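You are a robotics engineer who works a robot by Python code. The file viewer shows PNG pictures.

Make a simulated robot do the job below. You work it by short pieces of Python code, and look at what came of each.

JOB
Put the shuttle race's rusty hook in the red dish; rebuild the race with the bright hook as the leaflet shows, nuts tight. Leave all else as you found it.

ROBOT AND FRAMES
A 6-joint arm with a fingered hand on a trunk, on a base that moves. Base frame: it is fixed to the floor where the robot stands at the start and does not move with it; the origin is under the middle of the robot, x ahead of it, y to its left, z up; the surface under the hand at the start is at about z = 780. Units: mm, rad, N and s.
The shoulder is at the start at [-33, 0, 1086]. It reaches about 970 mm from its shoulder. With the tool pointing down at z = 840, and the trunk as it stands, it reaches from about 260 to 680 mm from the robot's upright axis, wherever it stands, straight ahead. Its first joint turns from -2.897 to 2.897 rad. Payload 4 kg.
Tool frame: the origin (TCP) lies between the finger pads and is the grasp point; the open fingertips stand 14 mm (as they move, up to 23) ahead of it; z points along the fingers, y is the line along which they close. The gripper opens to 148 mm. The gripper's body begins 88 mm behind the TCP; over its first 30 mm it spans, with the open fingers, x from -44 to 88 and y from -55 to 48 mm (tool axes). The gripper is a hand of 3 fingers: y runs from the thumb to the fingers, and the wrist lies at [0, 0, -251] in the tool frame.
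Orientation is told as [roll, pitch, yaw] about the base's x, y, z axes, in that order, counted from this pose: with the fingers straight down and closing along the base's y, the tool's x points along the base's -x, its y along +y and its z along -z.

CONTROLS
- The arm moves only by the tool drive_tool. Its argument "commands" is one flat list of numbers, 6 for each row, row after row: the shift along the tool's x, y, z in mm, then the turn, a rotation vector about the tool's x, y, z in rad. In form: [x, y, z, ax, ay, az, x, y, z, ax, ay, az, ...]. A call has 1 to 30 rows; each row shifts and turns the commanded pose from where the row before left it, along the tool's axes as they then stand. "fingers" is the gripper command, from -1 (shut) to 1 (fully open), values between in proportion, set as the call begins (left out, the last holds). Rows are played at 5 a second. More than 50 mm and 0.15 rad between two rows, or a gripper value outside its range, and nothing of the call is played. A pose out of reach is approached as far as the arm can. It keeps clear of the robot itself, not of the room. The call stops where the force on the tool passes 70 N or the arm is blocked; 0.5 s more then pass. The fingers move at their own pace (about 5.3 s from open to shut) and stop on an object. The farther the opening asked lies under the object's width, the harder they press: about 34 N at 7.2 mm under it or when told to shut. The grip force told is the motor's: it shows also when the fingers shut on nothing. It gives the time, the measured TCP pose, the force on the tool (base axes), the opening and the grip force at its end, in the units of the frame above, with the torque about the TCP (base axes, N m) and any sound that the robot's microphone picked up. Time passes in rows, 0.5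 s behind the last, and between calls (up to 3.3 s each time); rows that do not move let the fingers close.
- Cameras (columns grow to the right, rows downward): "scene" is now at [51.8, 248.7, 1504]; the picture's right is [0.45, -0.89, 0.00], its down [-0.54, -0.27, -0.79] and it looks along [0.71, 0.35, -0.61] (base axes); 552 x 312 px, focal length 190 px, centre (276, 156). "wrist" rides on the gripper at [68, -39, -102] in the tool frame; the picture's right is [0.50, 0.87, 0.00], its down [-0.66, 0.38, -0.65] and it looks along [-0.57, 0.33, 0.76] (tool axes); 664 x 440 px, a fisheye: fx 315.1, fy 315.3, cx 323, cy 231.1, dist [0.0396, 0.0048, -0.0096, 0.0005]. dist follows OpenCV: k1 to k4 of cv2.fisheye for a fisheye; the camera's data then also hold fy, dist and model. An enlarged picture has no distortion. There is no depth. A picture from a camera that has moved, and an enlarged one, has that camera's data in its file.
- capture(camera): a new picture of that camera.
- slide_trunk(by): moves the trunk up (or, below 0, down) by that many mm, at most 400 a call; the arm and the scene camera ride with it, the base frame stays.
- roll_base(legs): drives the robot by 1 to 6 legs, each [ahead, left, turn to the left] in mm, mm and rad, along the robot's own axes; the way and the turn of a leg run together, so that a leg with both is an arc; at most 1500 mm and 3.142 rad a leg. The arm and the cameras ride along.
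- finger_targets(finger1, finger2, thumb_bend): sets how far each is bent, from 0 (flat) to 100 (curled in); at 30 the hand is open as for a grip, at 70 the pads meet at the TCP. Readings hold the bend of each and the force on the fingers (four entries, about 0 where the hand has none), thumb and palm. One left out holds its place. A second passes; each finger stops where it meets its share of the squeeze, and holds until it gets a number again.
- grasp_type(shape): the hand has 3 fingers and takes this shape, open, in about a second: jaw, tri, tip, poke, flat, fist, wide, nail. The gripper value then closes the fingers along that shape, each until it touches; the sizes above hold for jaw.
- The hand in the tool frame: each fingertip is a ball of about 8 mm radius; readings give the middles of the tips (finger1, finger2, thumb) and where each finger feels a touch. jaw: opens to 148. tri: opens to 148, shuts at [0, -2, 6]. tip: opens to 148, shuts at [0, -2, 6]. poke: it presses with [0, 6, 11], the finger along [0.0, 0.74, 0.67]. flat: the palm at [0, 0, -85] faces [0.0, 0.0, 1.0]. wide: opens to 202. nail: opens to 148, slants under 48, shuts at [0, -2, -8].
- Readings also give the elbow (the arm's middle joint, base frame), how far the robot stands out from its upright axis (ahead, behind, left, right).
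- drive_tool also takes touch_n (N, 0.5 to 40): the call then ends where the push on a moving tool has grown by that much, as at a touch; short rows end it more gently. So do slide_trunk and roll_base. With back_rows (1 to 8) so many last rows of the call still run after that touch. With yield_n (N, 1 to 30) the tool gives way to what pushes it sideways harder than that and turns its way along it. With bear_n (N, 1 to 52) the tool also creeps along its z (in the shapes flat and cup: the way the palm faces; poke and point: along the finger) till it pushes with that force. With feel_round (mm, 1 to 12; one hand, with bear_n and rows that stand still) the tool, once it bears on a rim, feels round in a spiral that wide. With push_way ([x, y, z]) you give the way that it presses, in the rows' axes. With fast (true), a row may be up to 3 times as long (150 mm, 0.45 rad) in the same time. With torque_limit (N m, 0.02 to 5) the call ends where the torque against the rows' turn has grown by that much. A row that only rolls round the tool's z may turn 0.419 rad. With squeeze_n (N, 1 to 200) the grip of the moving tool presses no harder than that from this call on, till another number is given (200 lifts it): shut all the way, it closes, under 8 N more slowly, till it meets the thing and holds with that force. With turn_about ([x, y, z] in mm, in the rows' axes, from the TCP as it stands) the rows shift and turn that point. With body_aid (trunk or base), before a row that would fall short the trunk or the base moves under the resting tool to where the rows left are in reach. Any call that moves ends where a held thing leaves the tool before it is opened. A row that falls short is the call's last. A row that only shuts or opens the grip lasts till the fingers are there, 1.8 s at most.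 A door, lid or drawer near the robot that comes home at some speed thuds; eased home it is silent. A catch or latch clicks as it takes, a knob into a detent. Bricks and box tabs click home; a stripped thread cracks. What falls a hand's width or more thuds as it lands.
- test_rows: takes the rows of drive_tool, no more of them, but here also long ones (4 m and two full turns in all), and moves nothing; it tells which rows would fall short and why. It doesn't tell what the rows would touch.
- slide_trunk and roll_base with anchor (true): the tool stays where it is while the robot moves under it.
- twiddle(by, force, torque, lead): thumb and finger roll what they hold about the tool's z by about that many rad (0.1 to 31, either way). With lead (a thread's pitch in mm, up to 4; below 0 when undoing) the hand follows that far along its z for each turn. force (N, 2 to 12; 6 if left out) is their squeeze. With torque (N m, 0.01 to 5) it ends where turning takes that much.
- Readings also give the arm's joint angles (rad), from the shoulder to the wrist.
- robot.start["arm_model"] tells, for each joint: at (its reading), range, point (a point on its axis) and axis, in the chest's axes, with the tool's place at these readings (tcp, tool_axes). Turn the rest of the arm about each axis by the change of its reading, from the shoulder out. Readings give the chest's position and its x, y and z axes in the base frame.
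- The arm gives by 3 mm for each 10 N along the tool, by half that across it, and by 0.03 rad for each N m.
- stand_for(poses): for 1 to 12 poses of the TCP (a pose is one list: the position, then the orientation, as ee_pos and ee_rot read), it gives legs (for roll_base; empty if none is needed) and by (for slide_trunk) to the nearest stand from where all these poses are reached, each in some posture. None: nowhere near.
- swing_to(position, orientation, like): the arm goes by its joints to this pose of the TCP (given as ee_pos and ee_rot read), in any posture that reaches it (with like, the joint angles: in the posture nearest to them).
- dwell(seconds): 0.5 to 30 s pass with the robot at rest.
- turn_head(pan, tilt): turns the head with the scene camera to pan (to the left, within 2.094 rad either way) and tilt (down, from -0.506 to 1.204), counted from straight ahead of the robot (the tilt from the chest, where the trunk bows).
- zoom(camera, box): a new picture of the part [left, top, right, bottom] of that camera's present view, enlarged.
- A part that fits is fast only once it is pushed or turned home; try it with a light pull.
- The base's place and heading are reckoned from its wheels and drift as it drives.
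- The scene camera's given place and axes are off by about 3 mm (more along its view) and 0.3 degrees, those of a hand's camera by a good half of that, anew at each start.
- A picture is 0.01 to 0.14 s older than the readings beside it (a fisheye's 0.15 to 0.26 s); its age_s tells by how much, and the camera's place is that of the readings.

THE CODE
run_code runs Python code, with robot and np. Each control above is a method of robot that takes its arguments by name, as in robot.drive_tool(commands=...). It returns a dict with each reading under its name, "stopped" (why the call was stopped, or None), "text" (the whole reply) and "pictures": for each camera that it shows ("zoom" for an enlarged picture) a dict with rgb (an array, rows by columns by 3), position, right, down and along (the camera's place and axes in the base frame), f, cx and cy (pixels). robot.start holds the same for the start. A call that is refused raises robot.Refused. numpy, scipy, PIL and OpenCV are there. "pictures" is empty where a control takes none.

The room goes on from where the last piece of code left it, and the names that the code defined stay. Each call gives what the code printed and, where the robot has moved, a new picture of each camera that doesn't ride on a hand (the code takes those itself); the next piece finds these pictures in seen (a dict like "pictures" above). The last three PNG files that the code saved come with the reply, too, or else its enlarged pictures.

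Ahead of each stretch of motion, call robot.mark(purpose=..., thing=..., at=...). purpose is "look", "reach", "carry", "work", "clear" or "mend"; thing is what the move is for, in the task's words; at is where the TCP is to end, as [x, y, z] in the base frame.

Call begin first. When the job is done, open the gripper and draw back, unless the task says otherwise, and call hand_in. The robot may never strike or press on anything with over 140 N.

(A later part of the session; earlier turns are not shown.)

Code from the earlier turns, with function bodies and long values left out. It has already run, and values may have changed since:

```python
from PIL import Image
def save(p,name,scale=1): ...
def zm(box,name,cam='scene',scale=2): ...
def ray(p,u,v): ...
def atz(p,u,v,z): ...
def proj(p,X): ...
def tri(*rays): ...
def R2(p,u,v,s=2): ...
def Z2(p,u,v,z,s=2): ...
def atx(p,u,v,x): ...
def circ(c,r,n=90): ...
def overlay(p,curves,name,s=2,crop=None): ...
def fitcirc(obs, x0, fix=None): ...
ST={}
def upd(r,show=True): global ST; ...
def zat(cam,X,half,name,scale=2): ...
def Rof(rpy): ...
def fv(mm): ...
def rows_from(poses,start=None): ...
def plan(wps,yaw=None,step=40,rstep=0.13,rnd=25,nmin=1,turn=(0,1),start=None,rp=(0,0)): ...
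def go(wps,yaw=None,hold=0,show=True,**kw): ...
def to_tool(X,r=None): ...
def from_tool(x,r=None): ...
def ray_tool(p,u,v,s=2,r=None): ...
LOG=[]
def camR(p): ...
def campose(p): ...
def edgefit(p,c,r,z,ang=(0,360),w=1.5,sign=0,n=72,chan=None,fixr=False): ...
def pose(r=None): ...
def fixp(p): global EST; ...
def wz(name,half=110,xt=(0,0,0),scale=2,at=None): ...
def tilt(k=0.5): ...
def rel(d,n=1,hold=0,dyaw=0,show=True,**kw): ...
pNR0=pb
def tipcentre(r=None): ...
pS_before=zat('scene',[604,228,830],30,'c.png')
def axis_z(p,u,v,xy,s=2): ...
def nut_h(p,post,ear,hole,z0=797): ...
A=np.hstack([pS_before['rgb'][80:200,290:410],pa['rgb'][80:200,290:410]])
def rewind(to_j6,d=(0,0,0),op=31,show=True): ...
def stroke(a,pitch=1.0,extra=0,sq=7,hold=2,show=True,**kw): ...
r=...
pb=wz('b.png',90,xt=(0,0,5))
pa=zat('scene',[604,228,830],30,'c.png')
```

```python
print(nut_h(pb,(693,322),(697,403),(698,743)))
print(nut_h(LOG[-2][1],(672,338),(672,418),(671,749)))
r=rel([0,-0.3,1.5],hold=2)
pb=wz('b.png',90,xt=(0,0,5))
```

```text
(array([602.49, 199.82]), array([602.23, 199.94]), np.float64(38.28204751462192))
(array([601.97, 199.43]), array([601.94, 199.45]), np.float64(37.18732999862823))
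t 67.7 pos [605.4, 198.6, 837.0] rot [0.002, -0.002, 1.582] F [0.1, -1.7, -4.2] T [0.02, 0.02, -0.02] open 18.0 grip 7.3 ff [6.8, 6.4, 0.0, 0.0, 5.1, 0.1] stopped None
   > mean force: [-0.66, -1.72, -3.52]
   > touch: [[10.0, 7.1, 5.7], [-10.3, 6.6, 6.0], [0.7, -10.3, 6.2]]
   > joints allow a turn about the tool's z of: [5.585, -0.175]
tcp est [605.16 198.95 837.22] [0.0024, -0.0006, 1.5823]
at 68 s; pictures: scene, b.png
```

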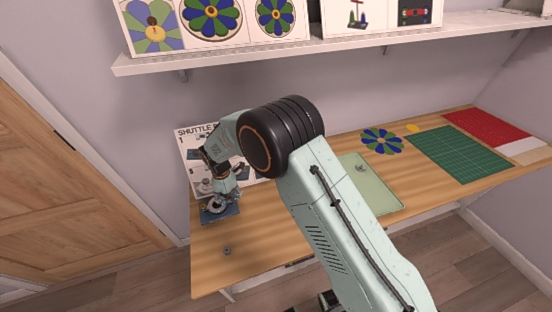

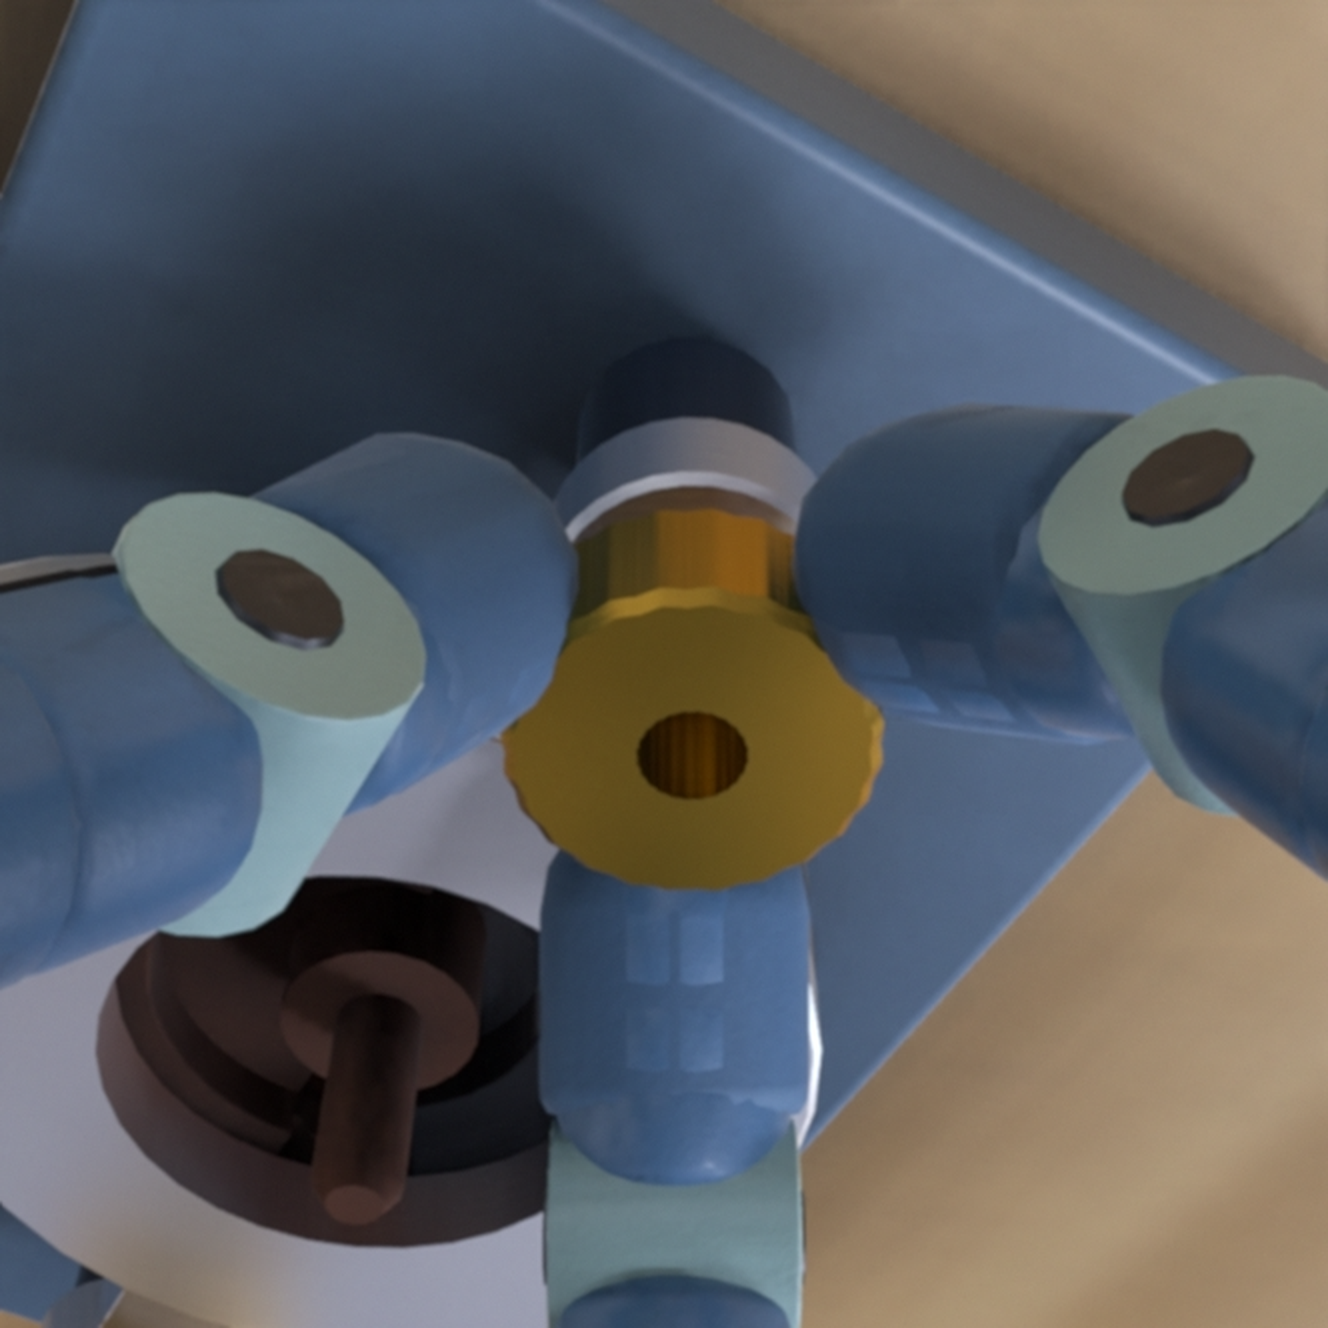

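```python
turned=12.04
def undo_loop(nmax,first_d=(0,0,-2.0)):
    global turned
    for i in range(nmax):
        rewind(2.68,d=first_d if i==0 else (0,0,-2.0),show=False)
        r=stroke(-5.38,extra=-2.0,show=False); turned+=5.38
        print(round(turned/6.283,2),r['ee_pos'],r['mean force'],r['ft_torque'],r['opening'],r['finger forces'],r['stopped'],[l for l in r['text'].split('\n') if 'sound' in l or 'heard' in l])
        if r['mean force'][2]>-1.2 or r['stopped'] or r['opening']<15: break
undo_loop(3,(0,-0.3,-2.0))
pb=wz('b.png',90,xt=(0,0,5))
pa=zat('scene',[604,228,830],30,'c.png')
```

```text
2.77 [604.0, 198.6, 840.1] [1.1, -2.53, -2.94] [0.03, 0.01, -0.03] 16.9 [5.2, 5.9, 0.0, 0.0, 7.9, 0.1] None []
3.63 [605.4, 199.8, 840.1] [0.11, 0.31, -0.29] [-0.02, 0.0, 0.04] 19.9 [6.1, 5.9, 0.0, 0.0, 4.9, 0.0] None []
tcp est [605.06 199.07 840.41] [-0.0026, -0.0004, 1.5884]
at 86 s; pictures: scene, b.png, c.png
```

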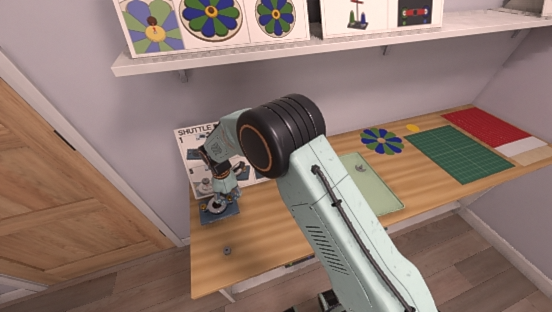

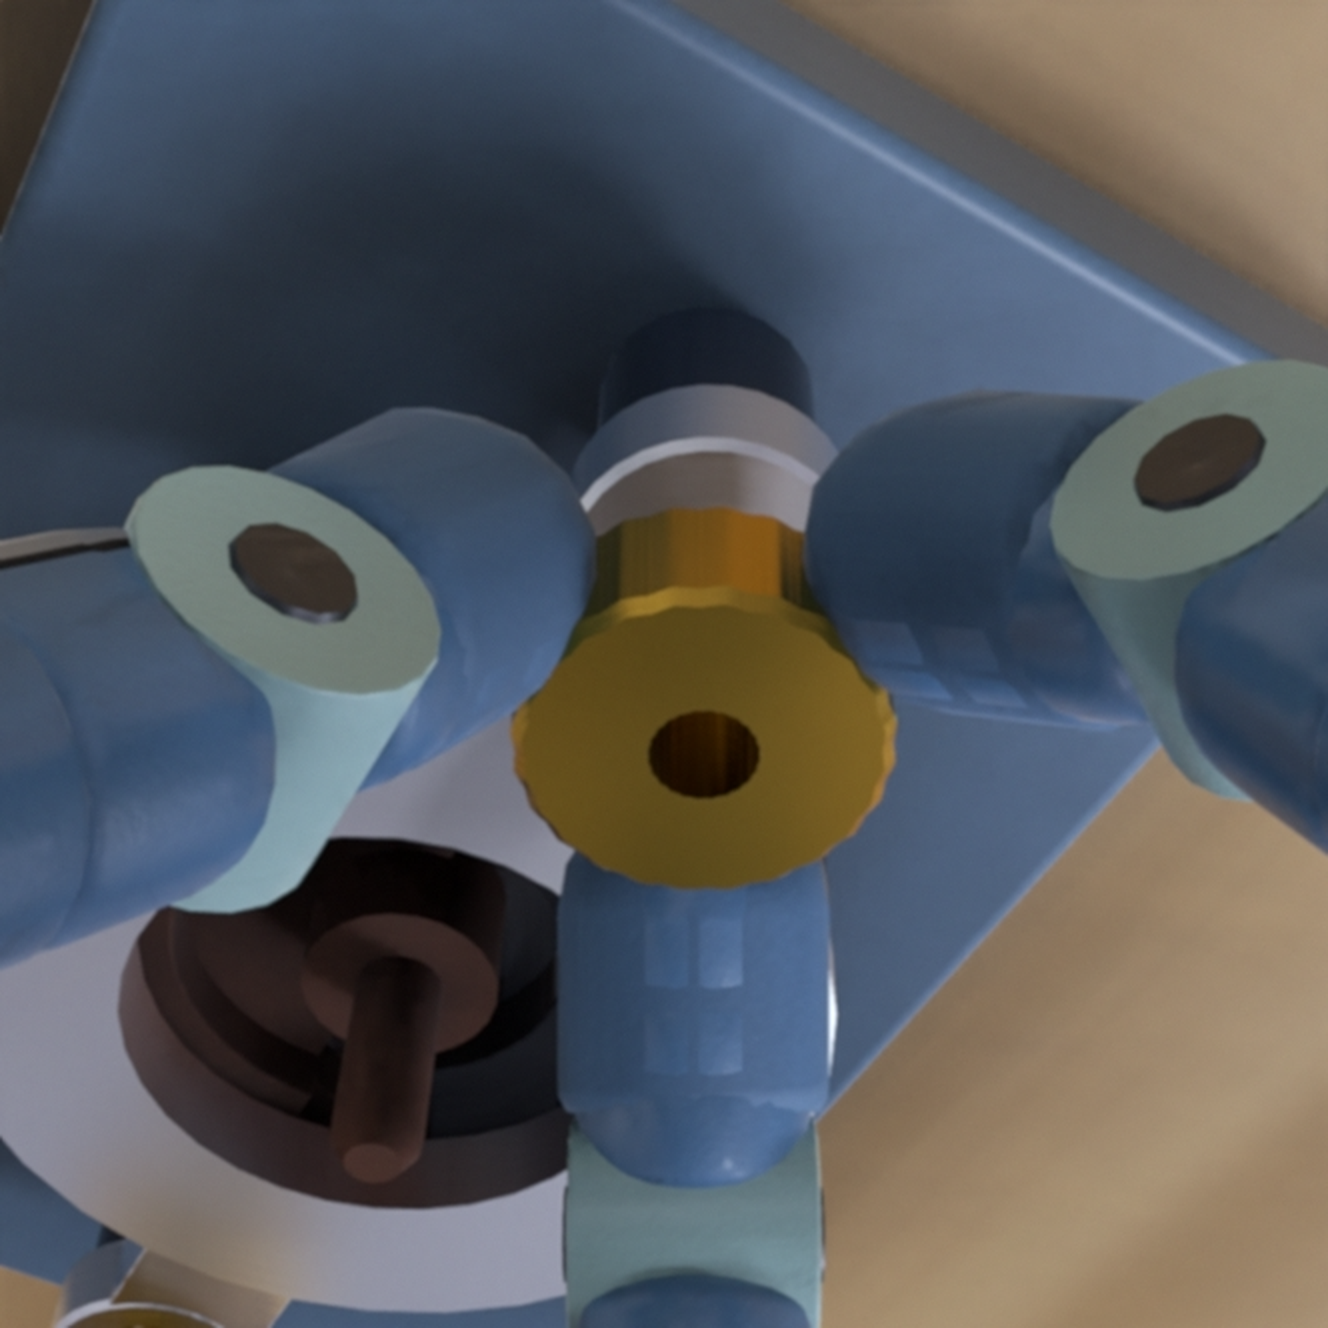

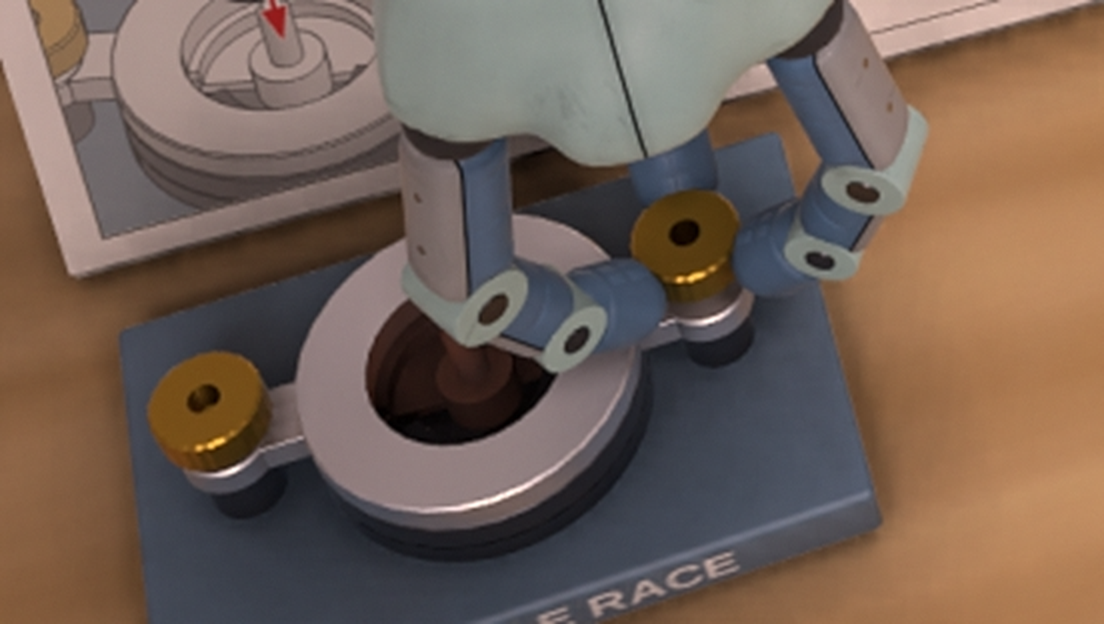

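```python
for z0 in (794,795.5,797): print(z0,nut_h(pb,(705,307),(707,384),(704,754),z0))
robot.mark(purpose='carry',thing='right nut',at=[495,185,795])
r=rel([0,0,6],n=2,touch_n=4)
if not r['stopped']:
    r=rel([0,0,14],n=2)
pb=wz('b.png',110,xt=(0,0,10))
pa=zat('scene',[604,228,830],30,'c.png')
```

```text
794 (array([602.17, 202.37]), array([601.93, 202.56]), np.float64(43.13946525175788))
795.5 (array([602.56, 201.73]), array([602.36, 201.86]), np.float64(42.681097697844734))
797 (array([602.96, 201.09]), array([602.8 , 201.17]), np.float64(42.22273014393147))
t 86.6 pos [605.7, 198.4, 846.0] rot [-0.003, 0.0, 1.59] F [0.2, -0.5, 0.0] T [-0.03, 0.01, 0.0] open 19.9 grip 6.8 ff [6.2, 6.0, 0.0, 0.0, 4.8, 0.1] stopped None
   > touch: [[8.5, 5.9, 5.9], [-9.6, 7.6, 5.3], [0.0, -10.7, 4.9]]
   > joints allow a turn about the tool's z of: [5.585, -0.175]
t 87.4 pos [603.6, 198.4, 860.6] rot [-0.005, -0.002, 1.59] F [-0.9, 0.9, -0.4] T [0.0, -0.02, -0.04] open 20.0 grip 7.3 ff [6.5, 6.4, 0.0, 0.0, 4.7, 0.1] stopped None
   > touch: [[9.0, 6.5, 7.2], [-9.6, 7.3, 5.2], [-0.4, -9.8, 4.8]]
   > joints allow a turn about the tool's z of: [5.585, -0.175]
tcp est [604.61 198.46 860.89] [-0.0043, -0.0006, 1.5896]
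at 87 s; pictures: scene, b.png, c.png
```

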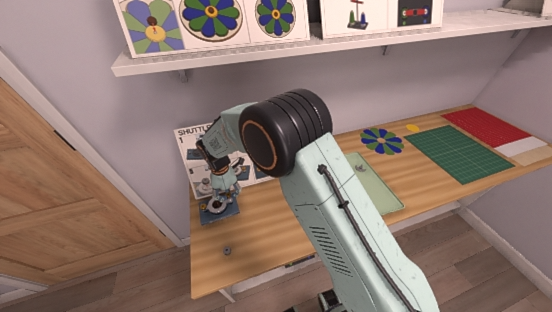

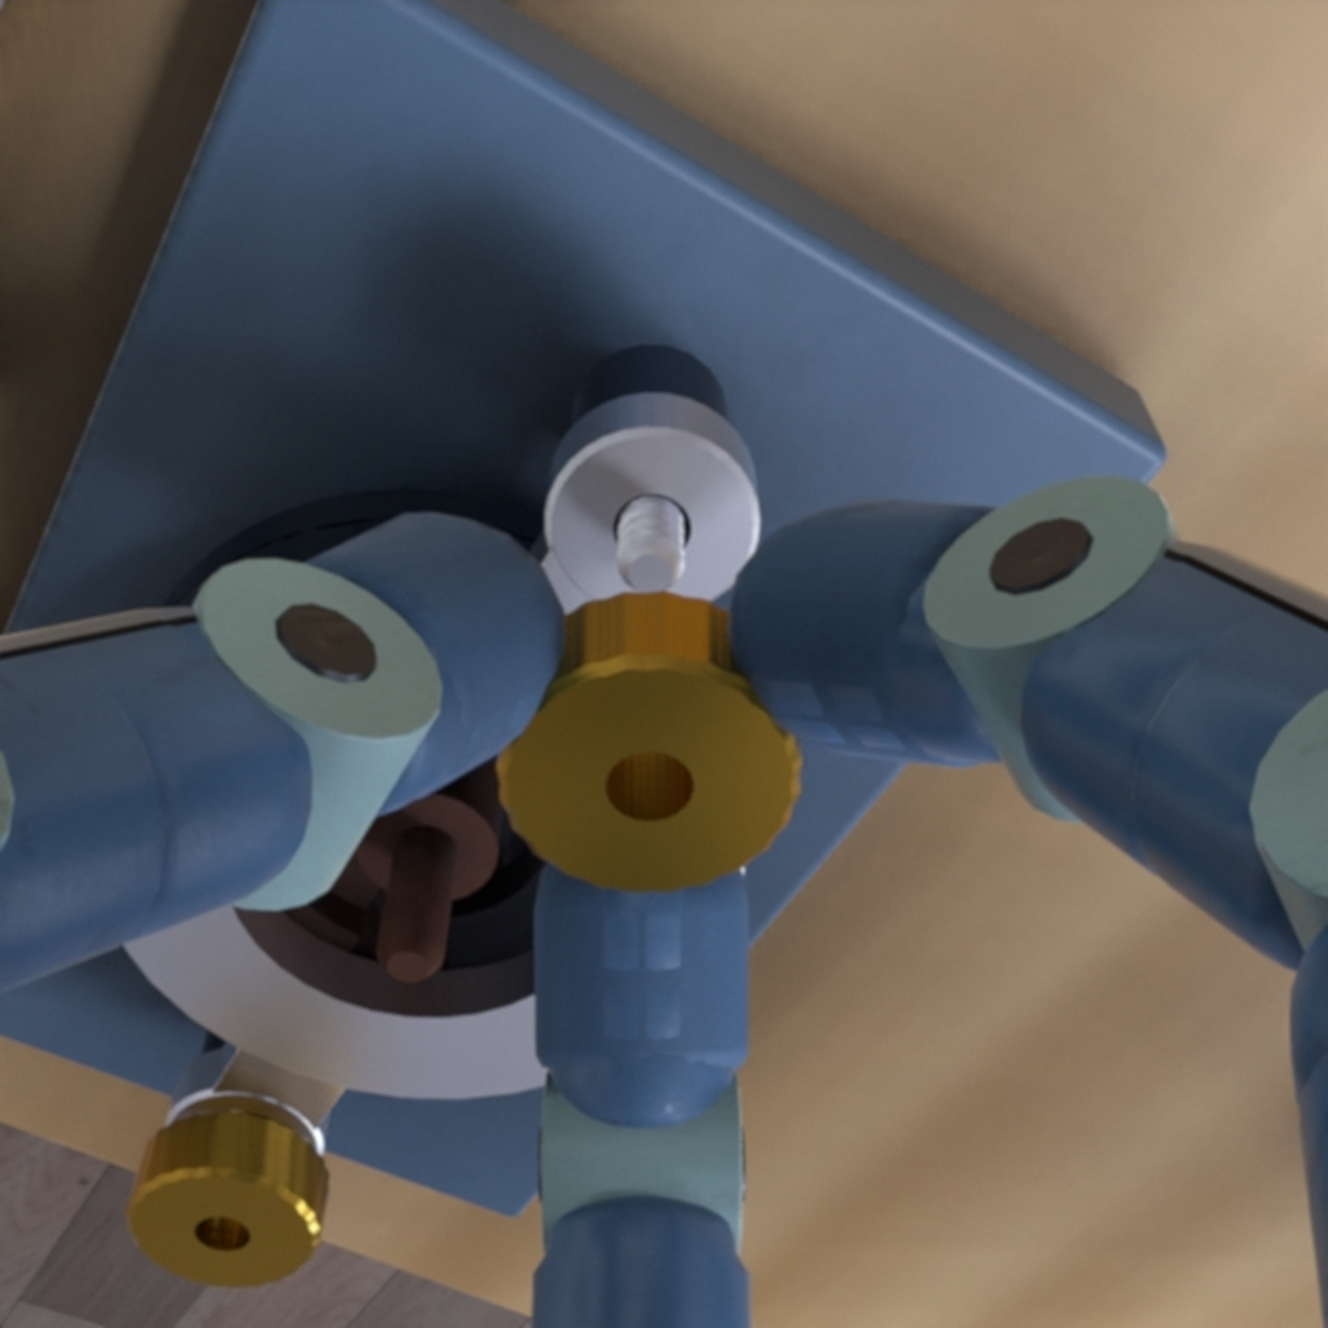

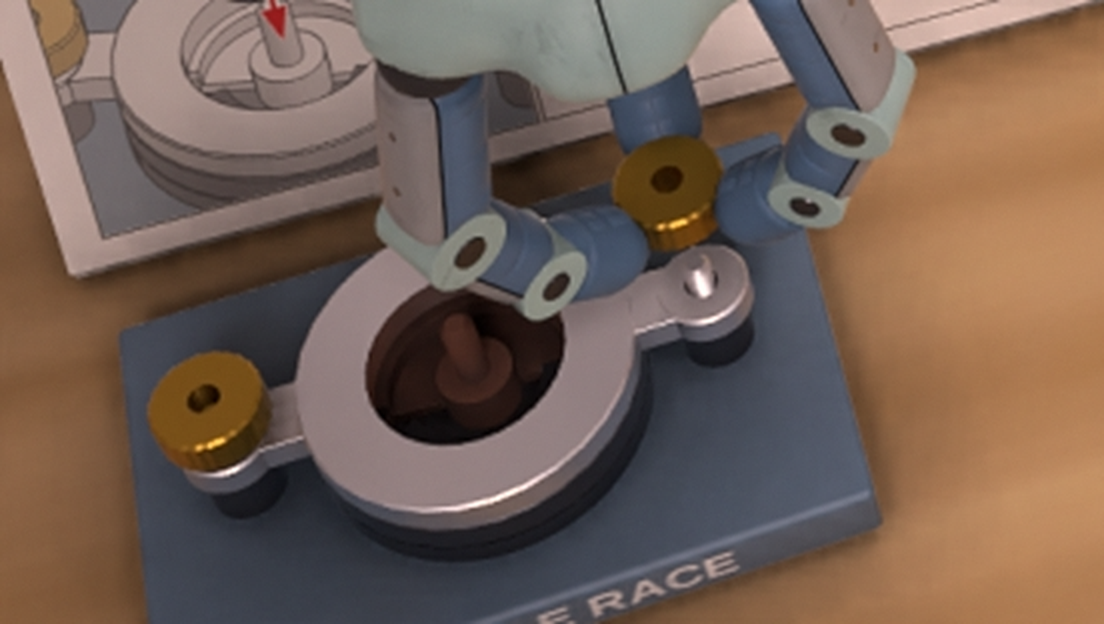

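```python
x,e=fitcirc([(pb,[(506,780),(650,669),(794,780),(650,890)],2)],[606,199,858,10.78],{3:10.78}); print(x,e,to_tool(x[:3]))
print('ear hole',fitcirc([(pb,[(614,528),(653,494),(691,528)],2)],[606,199,818,3.6],{2:818}),'stud w',Z2(pb,617,545,822)-Z2(pb,686,545,822))
try:
    r=go([[500,186,858],[495,185,802]],-0.505,rnd=45,step=28,rstep=0.3)
except robot.Refused as e:
    print(e); r=go([[500,186,858],[495,185,802]],-0.505,rnd=45,step=28,rstep=0.145)
r=upd(robot.drive_tool(commands=[0,0,1.5,0,0,0]*9,touch_n=2.5)); print(r['fingertips'])
pb=wz('a.png',110,xt=(0,0,5))
```

```text
[602.93 200.24 860.39  10.78] 0.14 [-1.81  1.65  0.5 ]
ear hole (array([601.56, 201.93, 818.  ,   3.67]), 0.0) stud w [5.52 3.34 0.  ]
row 2 steps farther than a row can; nothing moved
t 91.5 pos [495.0, 184.7, 801.6] rot [0.0, 0.006, -0.502] F [0.1, 0.4, -0.7] T [0.0, 0.01, 0.01] open 19.9 grip 7.1 ff [6.5, 6.5, 0.0, 0.1, 4.8, 0.0] stopped None
   > touch: [[8.8, 6.9, 6.6], [-10.0, 7.2, 5.5], [-0.1, -9.8, 4.4]]
   > joints allow a turn about the tool's z of: [3.491, -2.443]
t 93.3 pos [496.1, 185.3, 793.5] rot [0.0, 0.006, -0.502] F [0.3, 0.9, -0.2] T [0.0, 0.02, -0.01] open 19.6 grip 4.6 ff [5.4, 4.7, 0.1, 0.0, 3.0, 0.1] stopped stopped in row 7: the force on the tool changed by as much as was asked; the commanded pose now lies on the row's line, as far along as the tool got
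   > touch: [[9.4, 7.2, 6.4], [-9.5, 7.1, 4.8], [-0.2, -9.6, 5.2]]
   > joints allow a turn about the tool's z of: [3.491, -2.443]
   > stopped in row 7: the force on the tool changed by as much as was asked; the commanded pose now lies on the row's line, as far along as the tool got
[[15.0, 8.6, 5.1], [-15.2, 9.3, 5.3], [0.6, -16.0, 5.6]]
tcp est [496.47 184.92 794.14] [-0.0011, 0.0056, -0.4997]
at 93 s; pictures: scene, a.png
```

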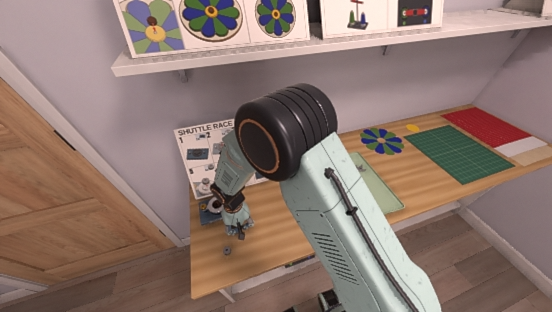

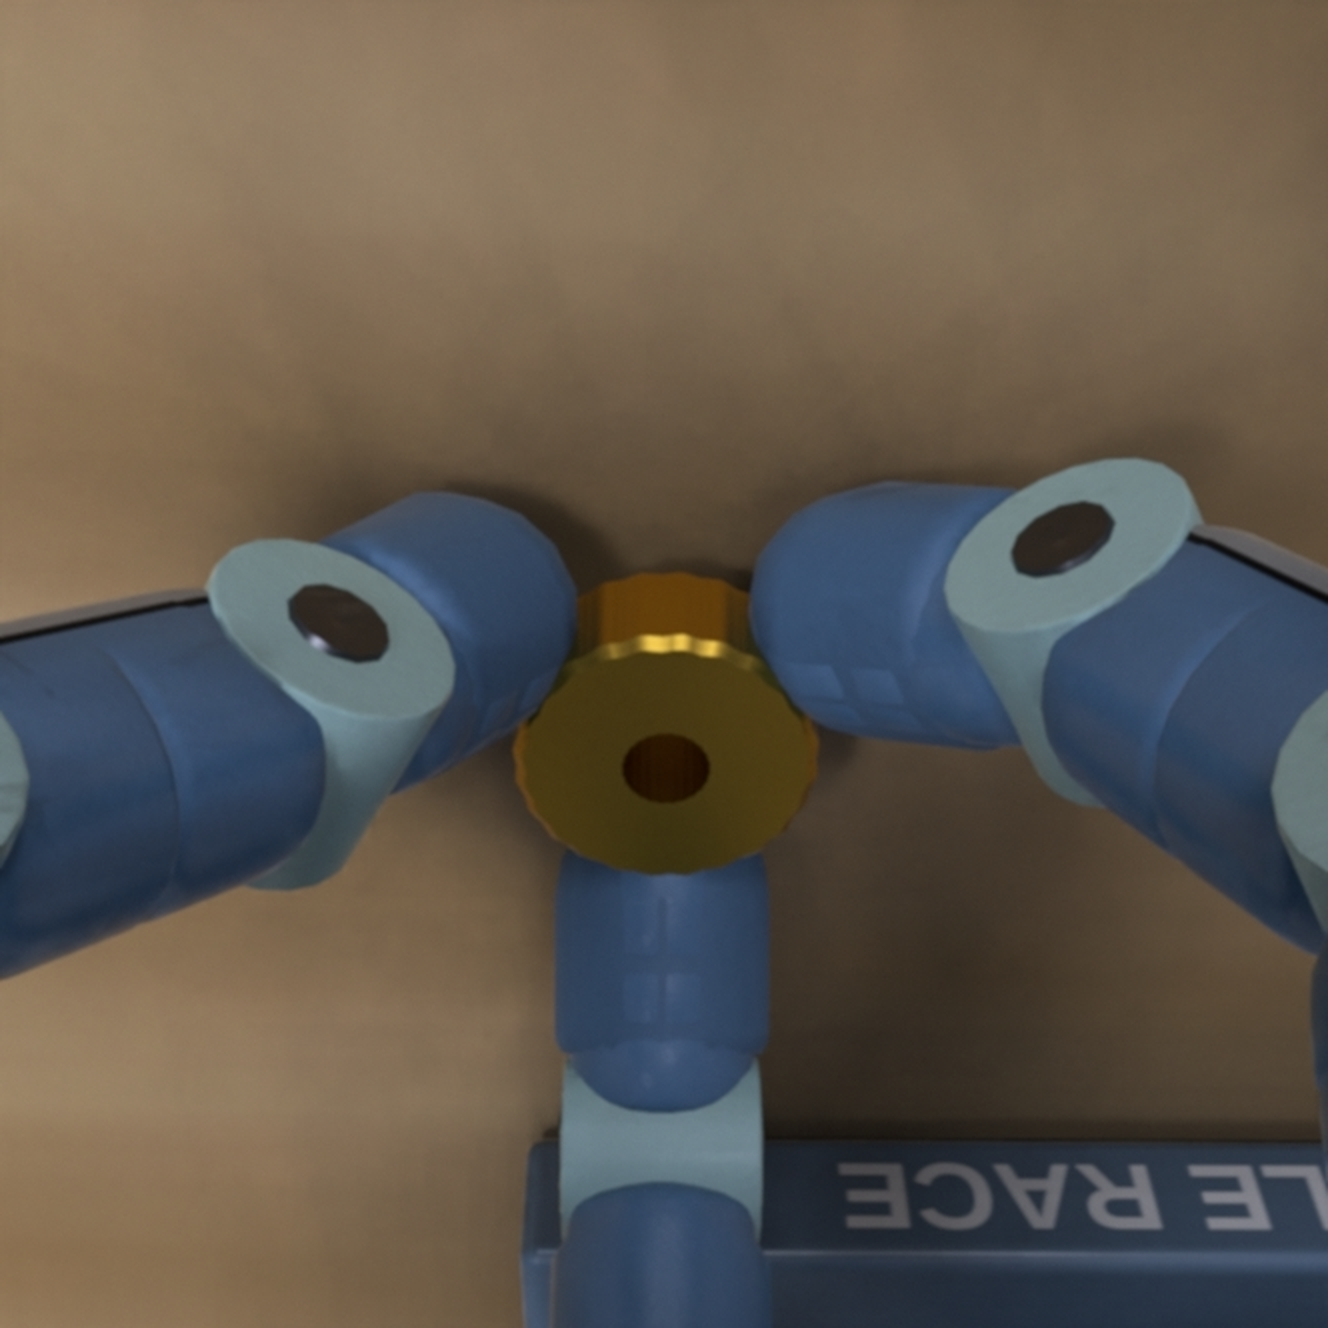

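```python
PNR=Z2(pb,666,768,pb['tcp'][2]-0.5); print('nut R top',PNR)
robot.mark(purpose='clear',thing='right nut',at=[496,185,850])
r=rel([0,0,0.5],fingers=fv(34),hold=1)
robot.mark(purpose='reach',thing='left nut',at=[604,301.3,835])
r=go([[496,185,862],[604,301.3,866],[604,301.3,853]],-3.62,rnd=35,step=30,rstep=0.148); print(r['joint angles'])
pb=wz('a.png',110,xt=(0,0,15))
pa=zat('scene',[604,268,830],30,'c.png')
pc=zat('scene',PNR,15,'b.png',1)
```

```text
nut R top [498.81 185.63 793.64]
t 94.5 pos [496.8, 185.3, 794.0] rot [0.0, 0.006, -0.501] F [0.9, -0.1, 0.4] T [0.01, 0.01, 0.01] open 34.4 grip 0.0 ff [0.1, 0.0, 0.0, 0.1, 0.2, 0.1] stopped None
   > joints allow a turn about the tool's z of: [3.491, -2.443]
t 100.5 pos [601.3, 300.2, 854.2] rot [0.003, 0.006, 2.657] F [-0.2, -0.7, 0.2] T [0.0, 0.01, 0.0] open 34.4 grip 0.0 ff [0.0, 0.1, 0.1, 0.0, 0.0, 0.0] stopped None
   > joints allow a turn about the tool's z of: [0.349, -5.585]
[-0.56, 0.768, 0.0, 1.323, -0.115, 0.915, 2.677]
tcp est [601.69 300.82 853.63] [0.0022, 0.0049, 2.6579]
at 101 s; pictures: scene, a.png, c.png, b.png
```

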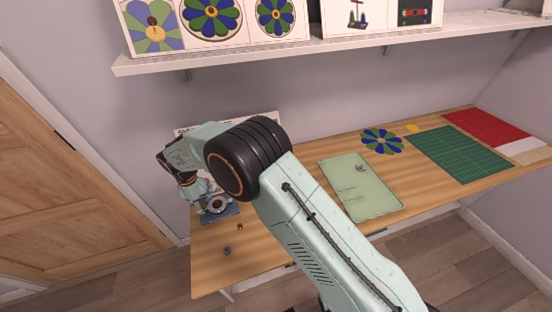

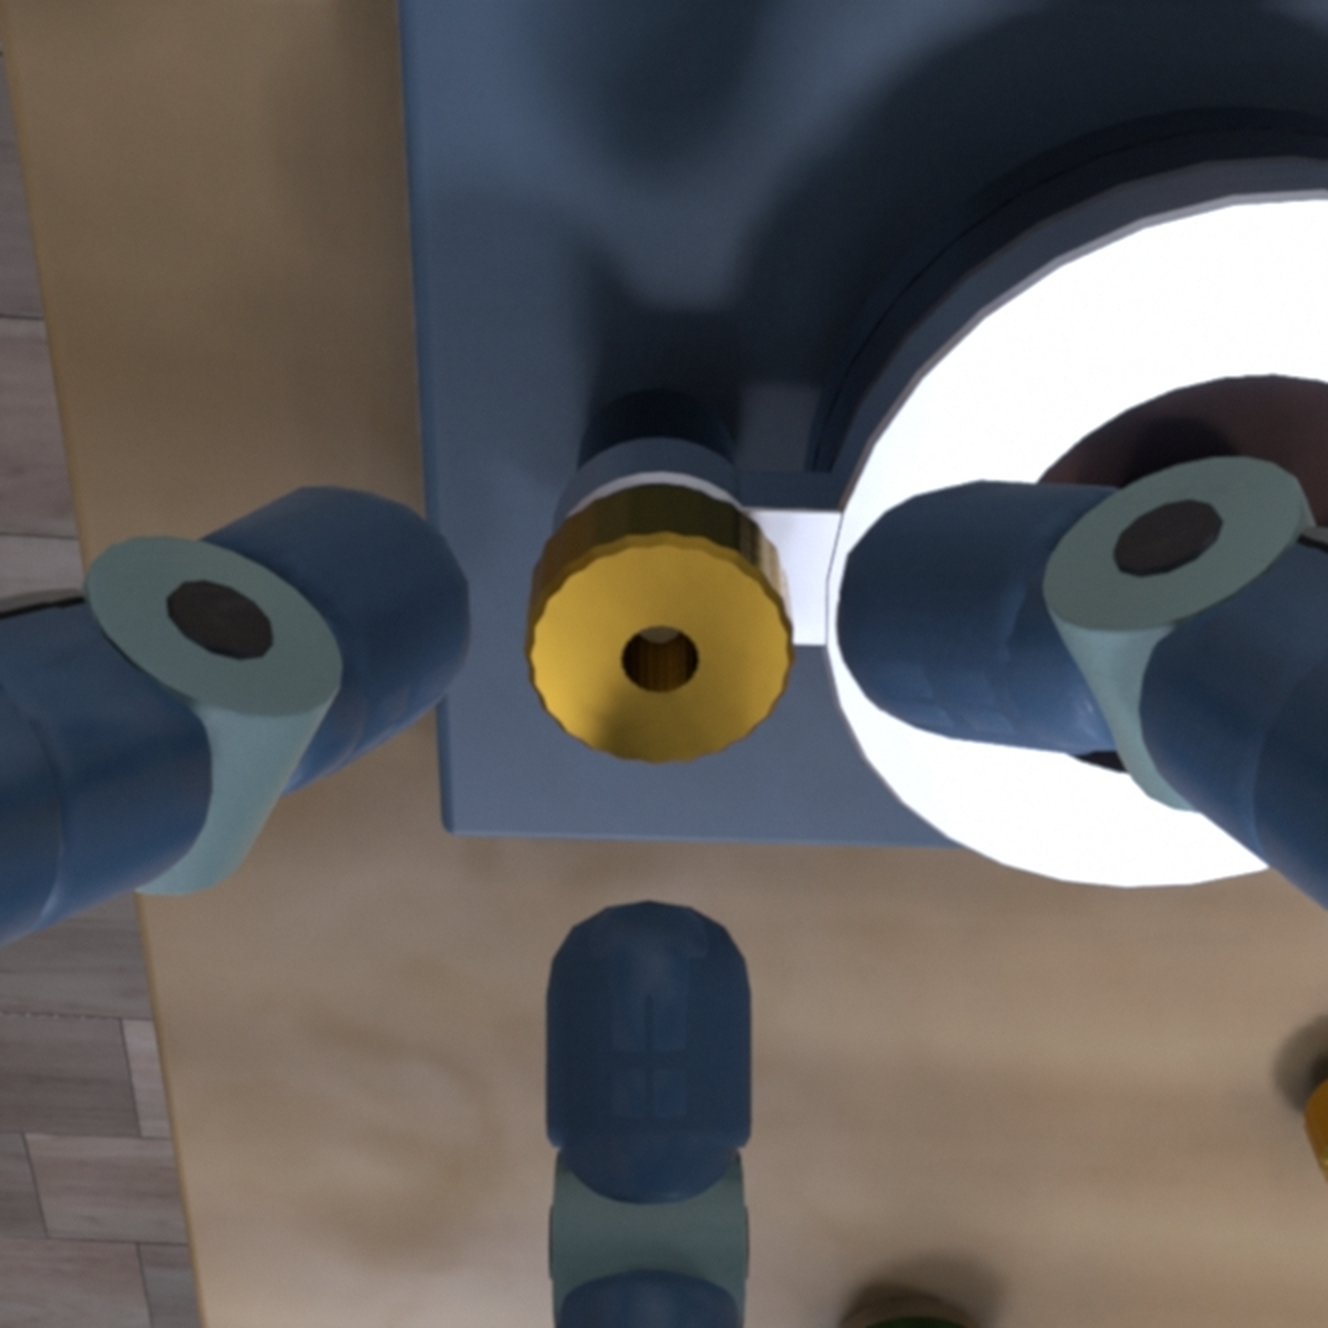

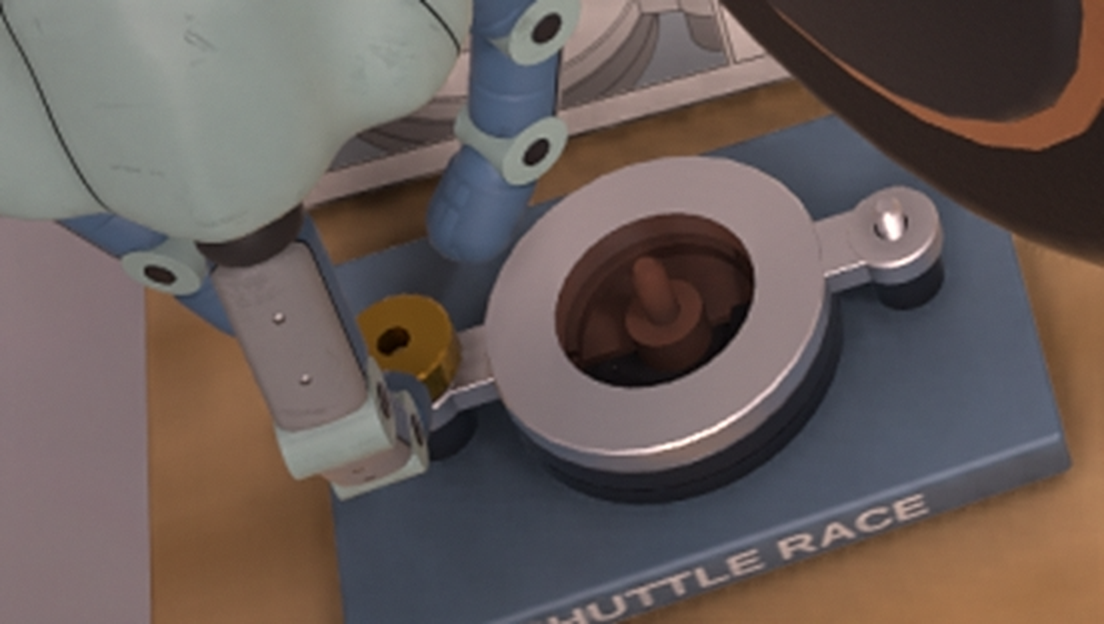

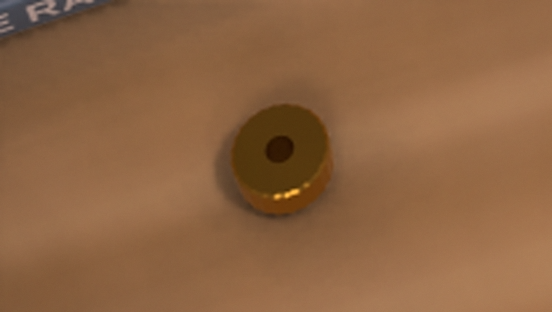

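```python
OFF=np.array([69.4,-40.5,-104.1])
def refix(p):
    p=dict(p); p['position']=p['tcp']+p['R']@OFF; return p
pb=refix(pb)
x,e=fitcirc([(pb,[(534,655),(660,545),(786,655),(660,761)],2)],[604,301,834,10.78],{3:10.78}); print(x,e)
for z in (833,834,835): print(z,Z2(pb,660,659,z))
for z0 in (796,798,800): print(z0,nut_h(pb,(657,390),(657,437),(660,659),z0))
c,e,q=edgefit(pb,[603.5,250.3],35.3,820.3,ang=(-5,60,120,190),sign=-1,w=2.5); print(c,e)
p_=refix(pNR0); print('ref',edgefit(p_,[603.4,251],35.6,819.85,ang=(-60,0),sign=-1,w=2.5)[:2],edgefit(p_,[603.4,251],21.2,819.85,ang=(115,245),sign=1,w=2.5)[:2],Z2(p_,666,644,833.6))
```

```text
[601.77 299.93 834.41  10.78] 0.05
833 [600.78 299.87 833.  ]
834 [601.43 299.91 834.  ]
835 [602.08 299.95 835.  ]
796 (array([600.6 , 299.63]), array([600.7 , 299.73]), np.float64(36.85749719637579))
798 (array([601.5 , 299.69]), array([601.66, 299.79]), np.float64(36.350091849001274))
800 (array([602.41, 299.74]), array([602.63, 299.85]), np.float64(35.842686501626645))
[601.65 248.82  35.54] 0.04
ref (array([602.32, 250.98,  36.7 ]), 0.06) (array([603.25, 250.97,  21.16]), 0.02) [603.85 199.63 833.6 ]
at 101 s; pictures: none, as the robot has not moved
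```

```python
r=go([[601.7,299.9,835.6]],None,step=10,rp=tilt(1))
pb=wz('a.png',90,xt=(0,0,5),scale=1)
robot.mark(purpose='work',thing='left nut',at=[601.7,299.9,840])
r=stroke(-5.42,sq=11); turned=5.42; print(r['joint angles'],tipcentre())
pb=wz('b.png',90,xt=(0,0,5))
pa=zat('scene',[604,268,830],30,'c.png')
```

```text
t 101.3 pos [602.5, 298.1, 835.2] rot [0.002, 0.005, 2.661] F [0.3, -0.3, -0.5] T [-0.01, 0.01, 0.03] open 34.4 grip 0.0 ff [0.0, 0.0, 0.1, 0.0, 0.0, 0.1] stopped None
   > joints allow a turn about the tool's z of: [0.349, -5.585]
tcp est [602.72 298.99 835.1 ] [0.0016, 0.0039, 2.6613]
t 105.7 pos [602.1, 298.6, 836.2] rot [-0.005, -0.001, 1.797] F [0.1, 2.3, -2.2] T [-0.01, -0.01, -0.01] open 18.6 grip 11.2 ff [9.0, 10.2, 0.1, 0.0, 10.7, 0.1] stopped None
   > mean force: [0.43, 1.36, -0.84]
   > touch: [[8.7, 5.3, 5.2], [-9.7, 5.9, 6.4], [0.8, -10.7, 6.2]]
   > joints allow a turn about the tool's z of: [5.76, -0.175]
[-0.553, 0.792, 0.0, 1.332, -0.11, 0.878, -2.752] [-0.25  0.71 16.55]
tcp est [602.64 299.26 835.82] [-0.0044, -0.0018, 1.7991]
at 106 s; pictures: scene, a.png, b.png, c.png
```

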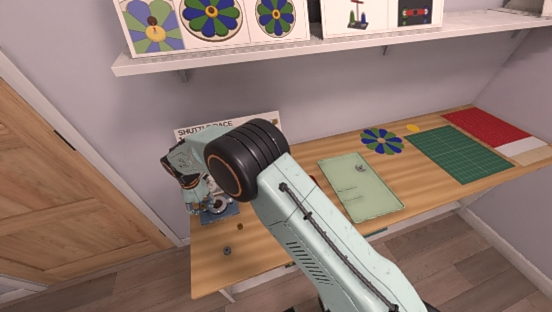

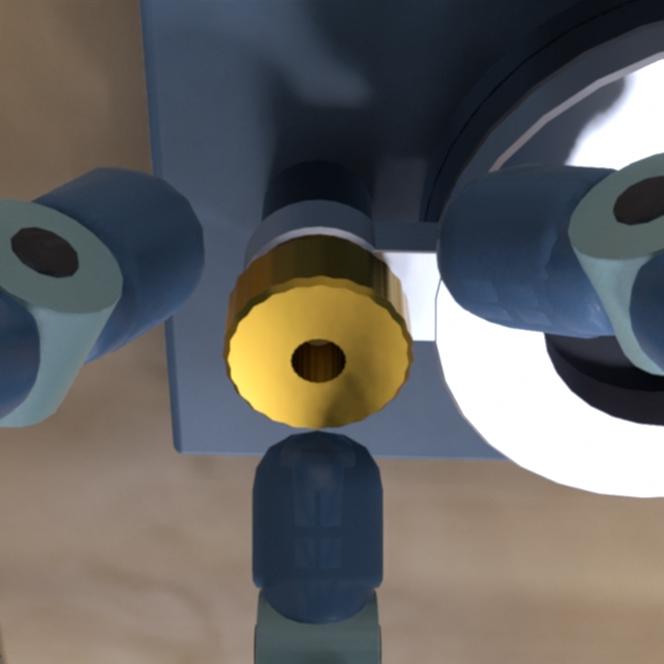

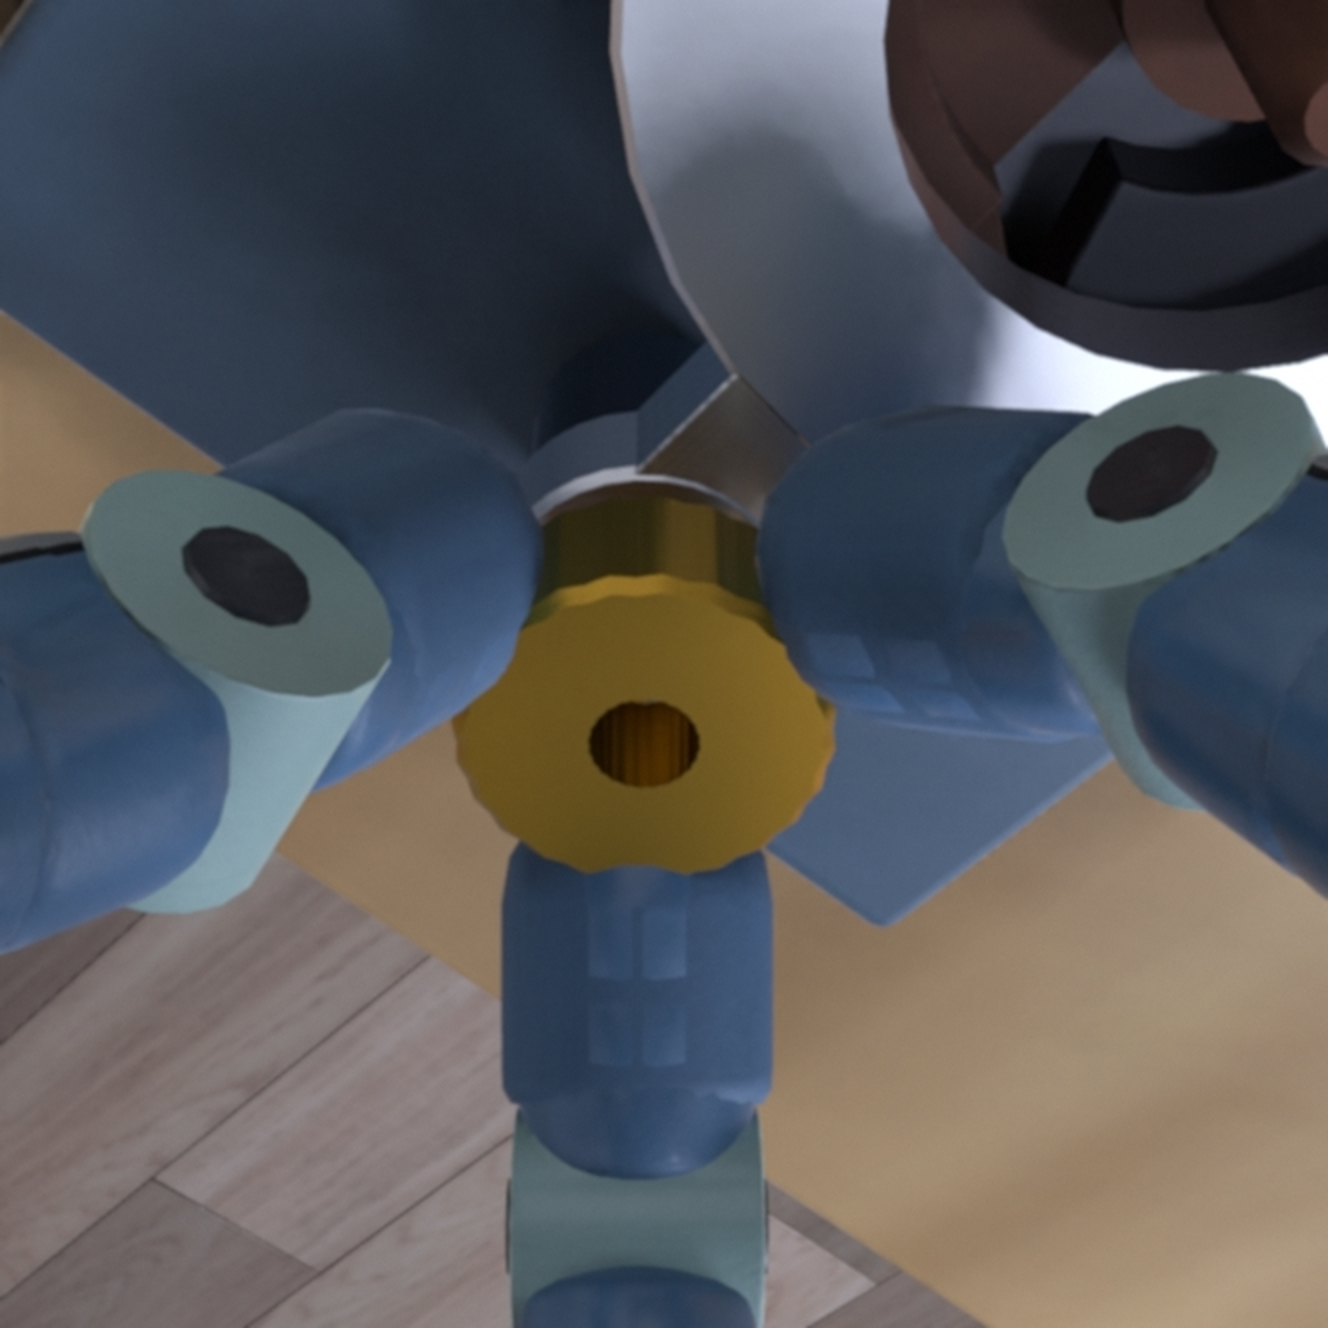

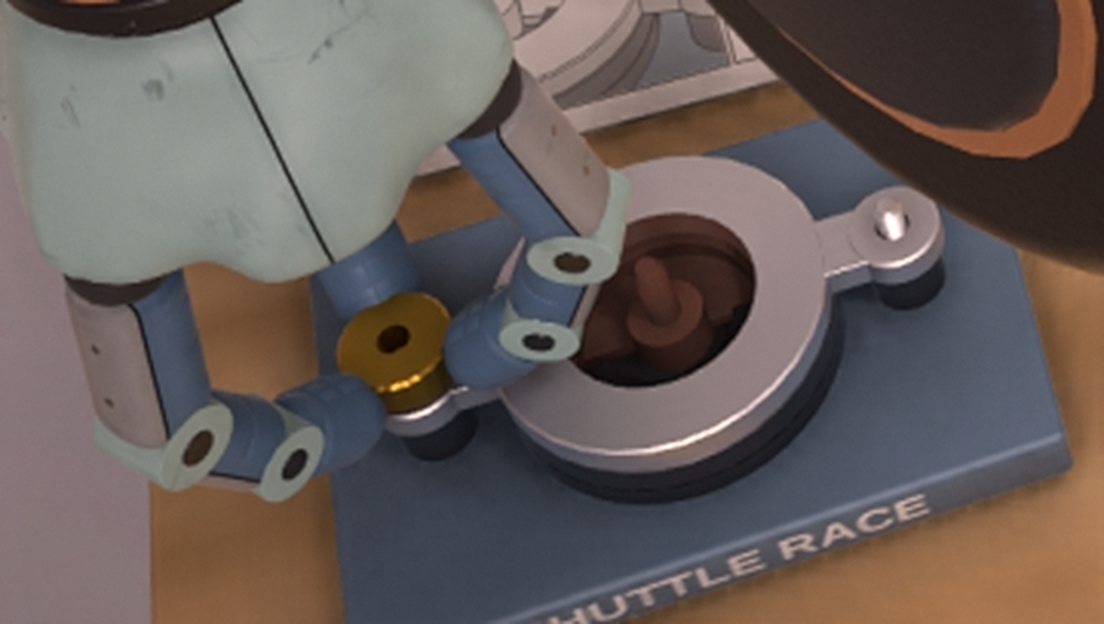

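```python
for i in range(2):
    rewind(2.7,d=(0,0.3,0) if i==0 else (0,0,0),show=False); r=stroke(-5.39,show=False); turned+=5.39
    print(round(turned/6.283,2),r['ee_pos'],r['mean force'],r['opening'],r['stopped'])
    assert not r['stopped'] and r['opening']>15
undo_loop(2,(0,0,0))
pb=wz('b.png',90,xt=(0,0,5))
pa=zat('scene',[604,268,830],30,'c.png')
```

```text
1.72 [602.8, 300.3, 838.5] [-1.28, -2.44, -1.39] 18.6 None
2.58 [602.7, 300.3, 839.4] [-2.71, 0.56, -0.05] 18.4 None
3.43 [603.1, 301.0, 842.3] [0.09, -0.21, 0.1] [-0.02, 0.04, 0.02] 16.6 [4.5, 5.7, 0.0, 0.0, 5.4, 0.1] None []
tcp est [602.82 300.79 842.67] [-0.0014, 0.0001, 1.7492]
at 130 s; pictures: scene, b.png, c.png
```

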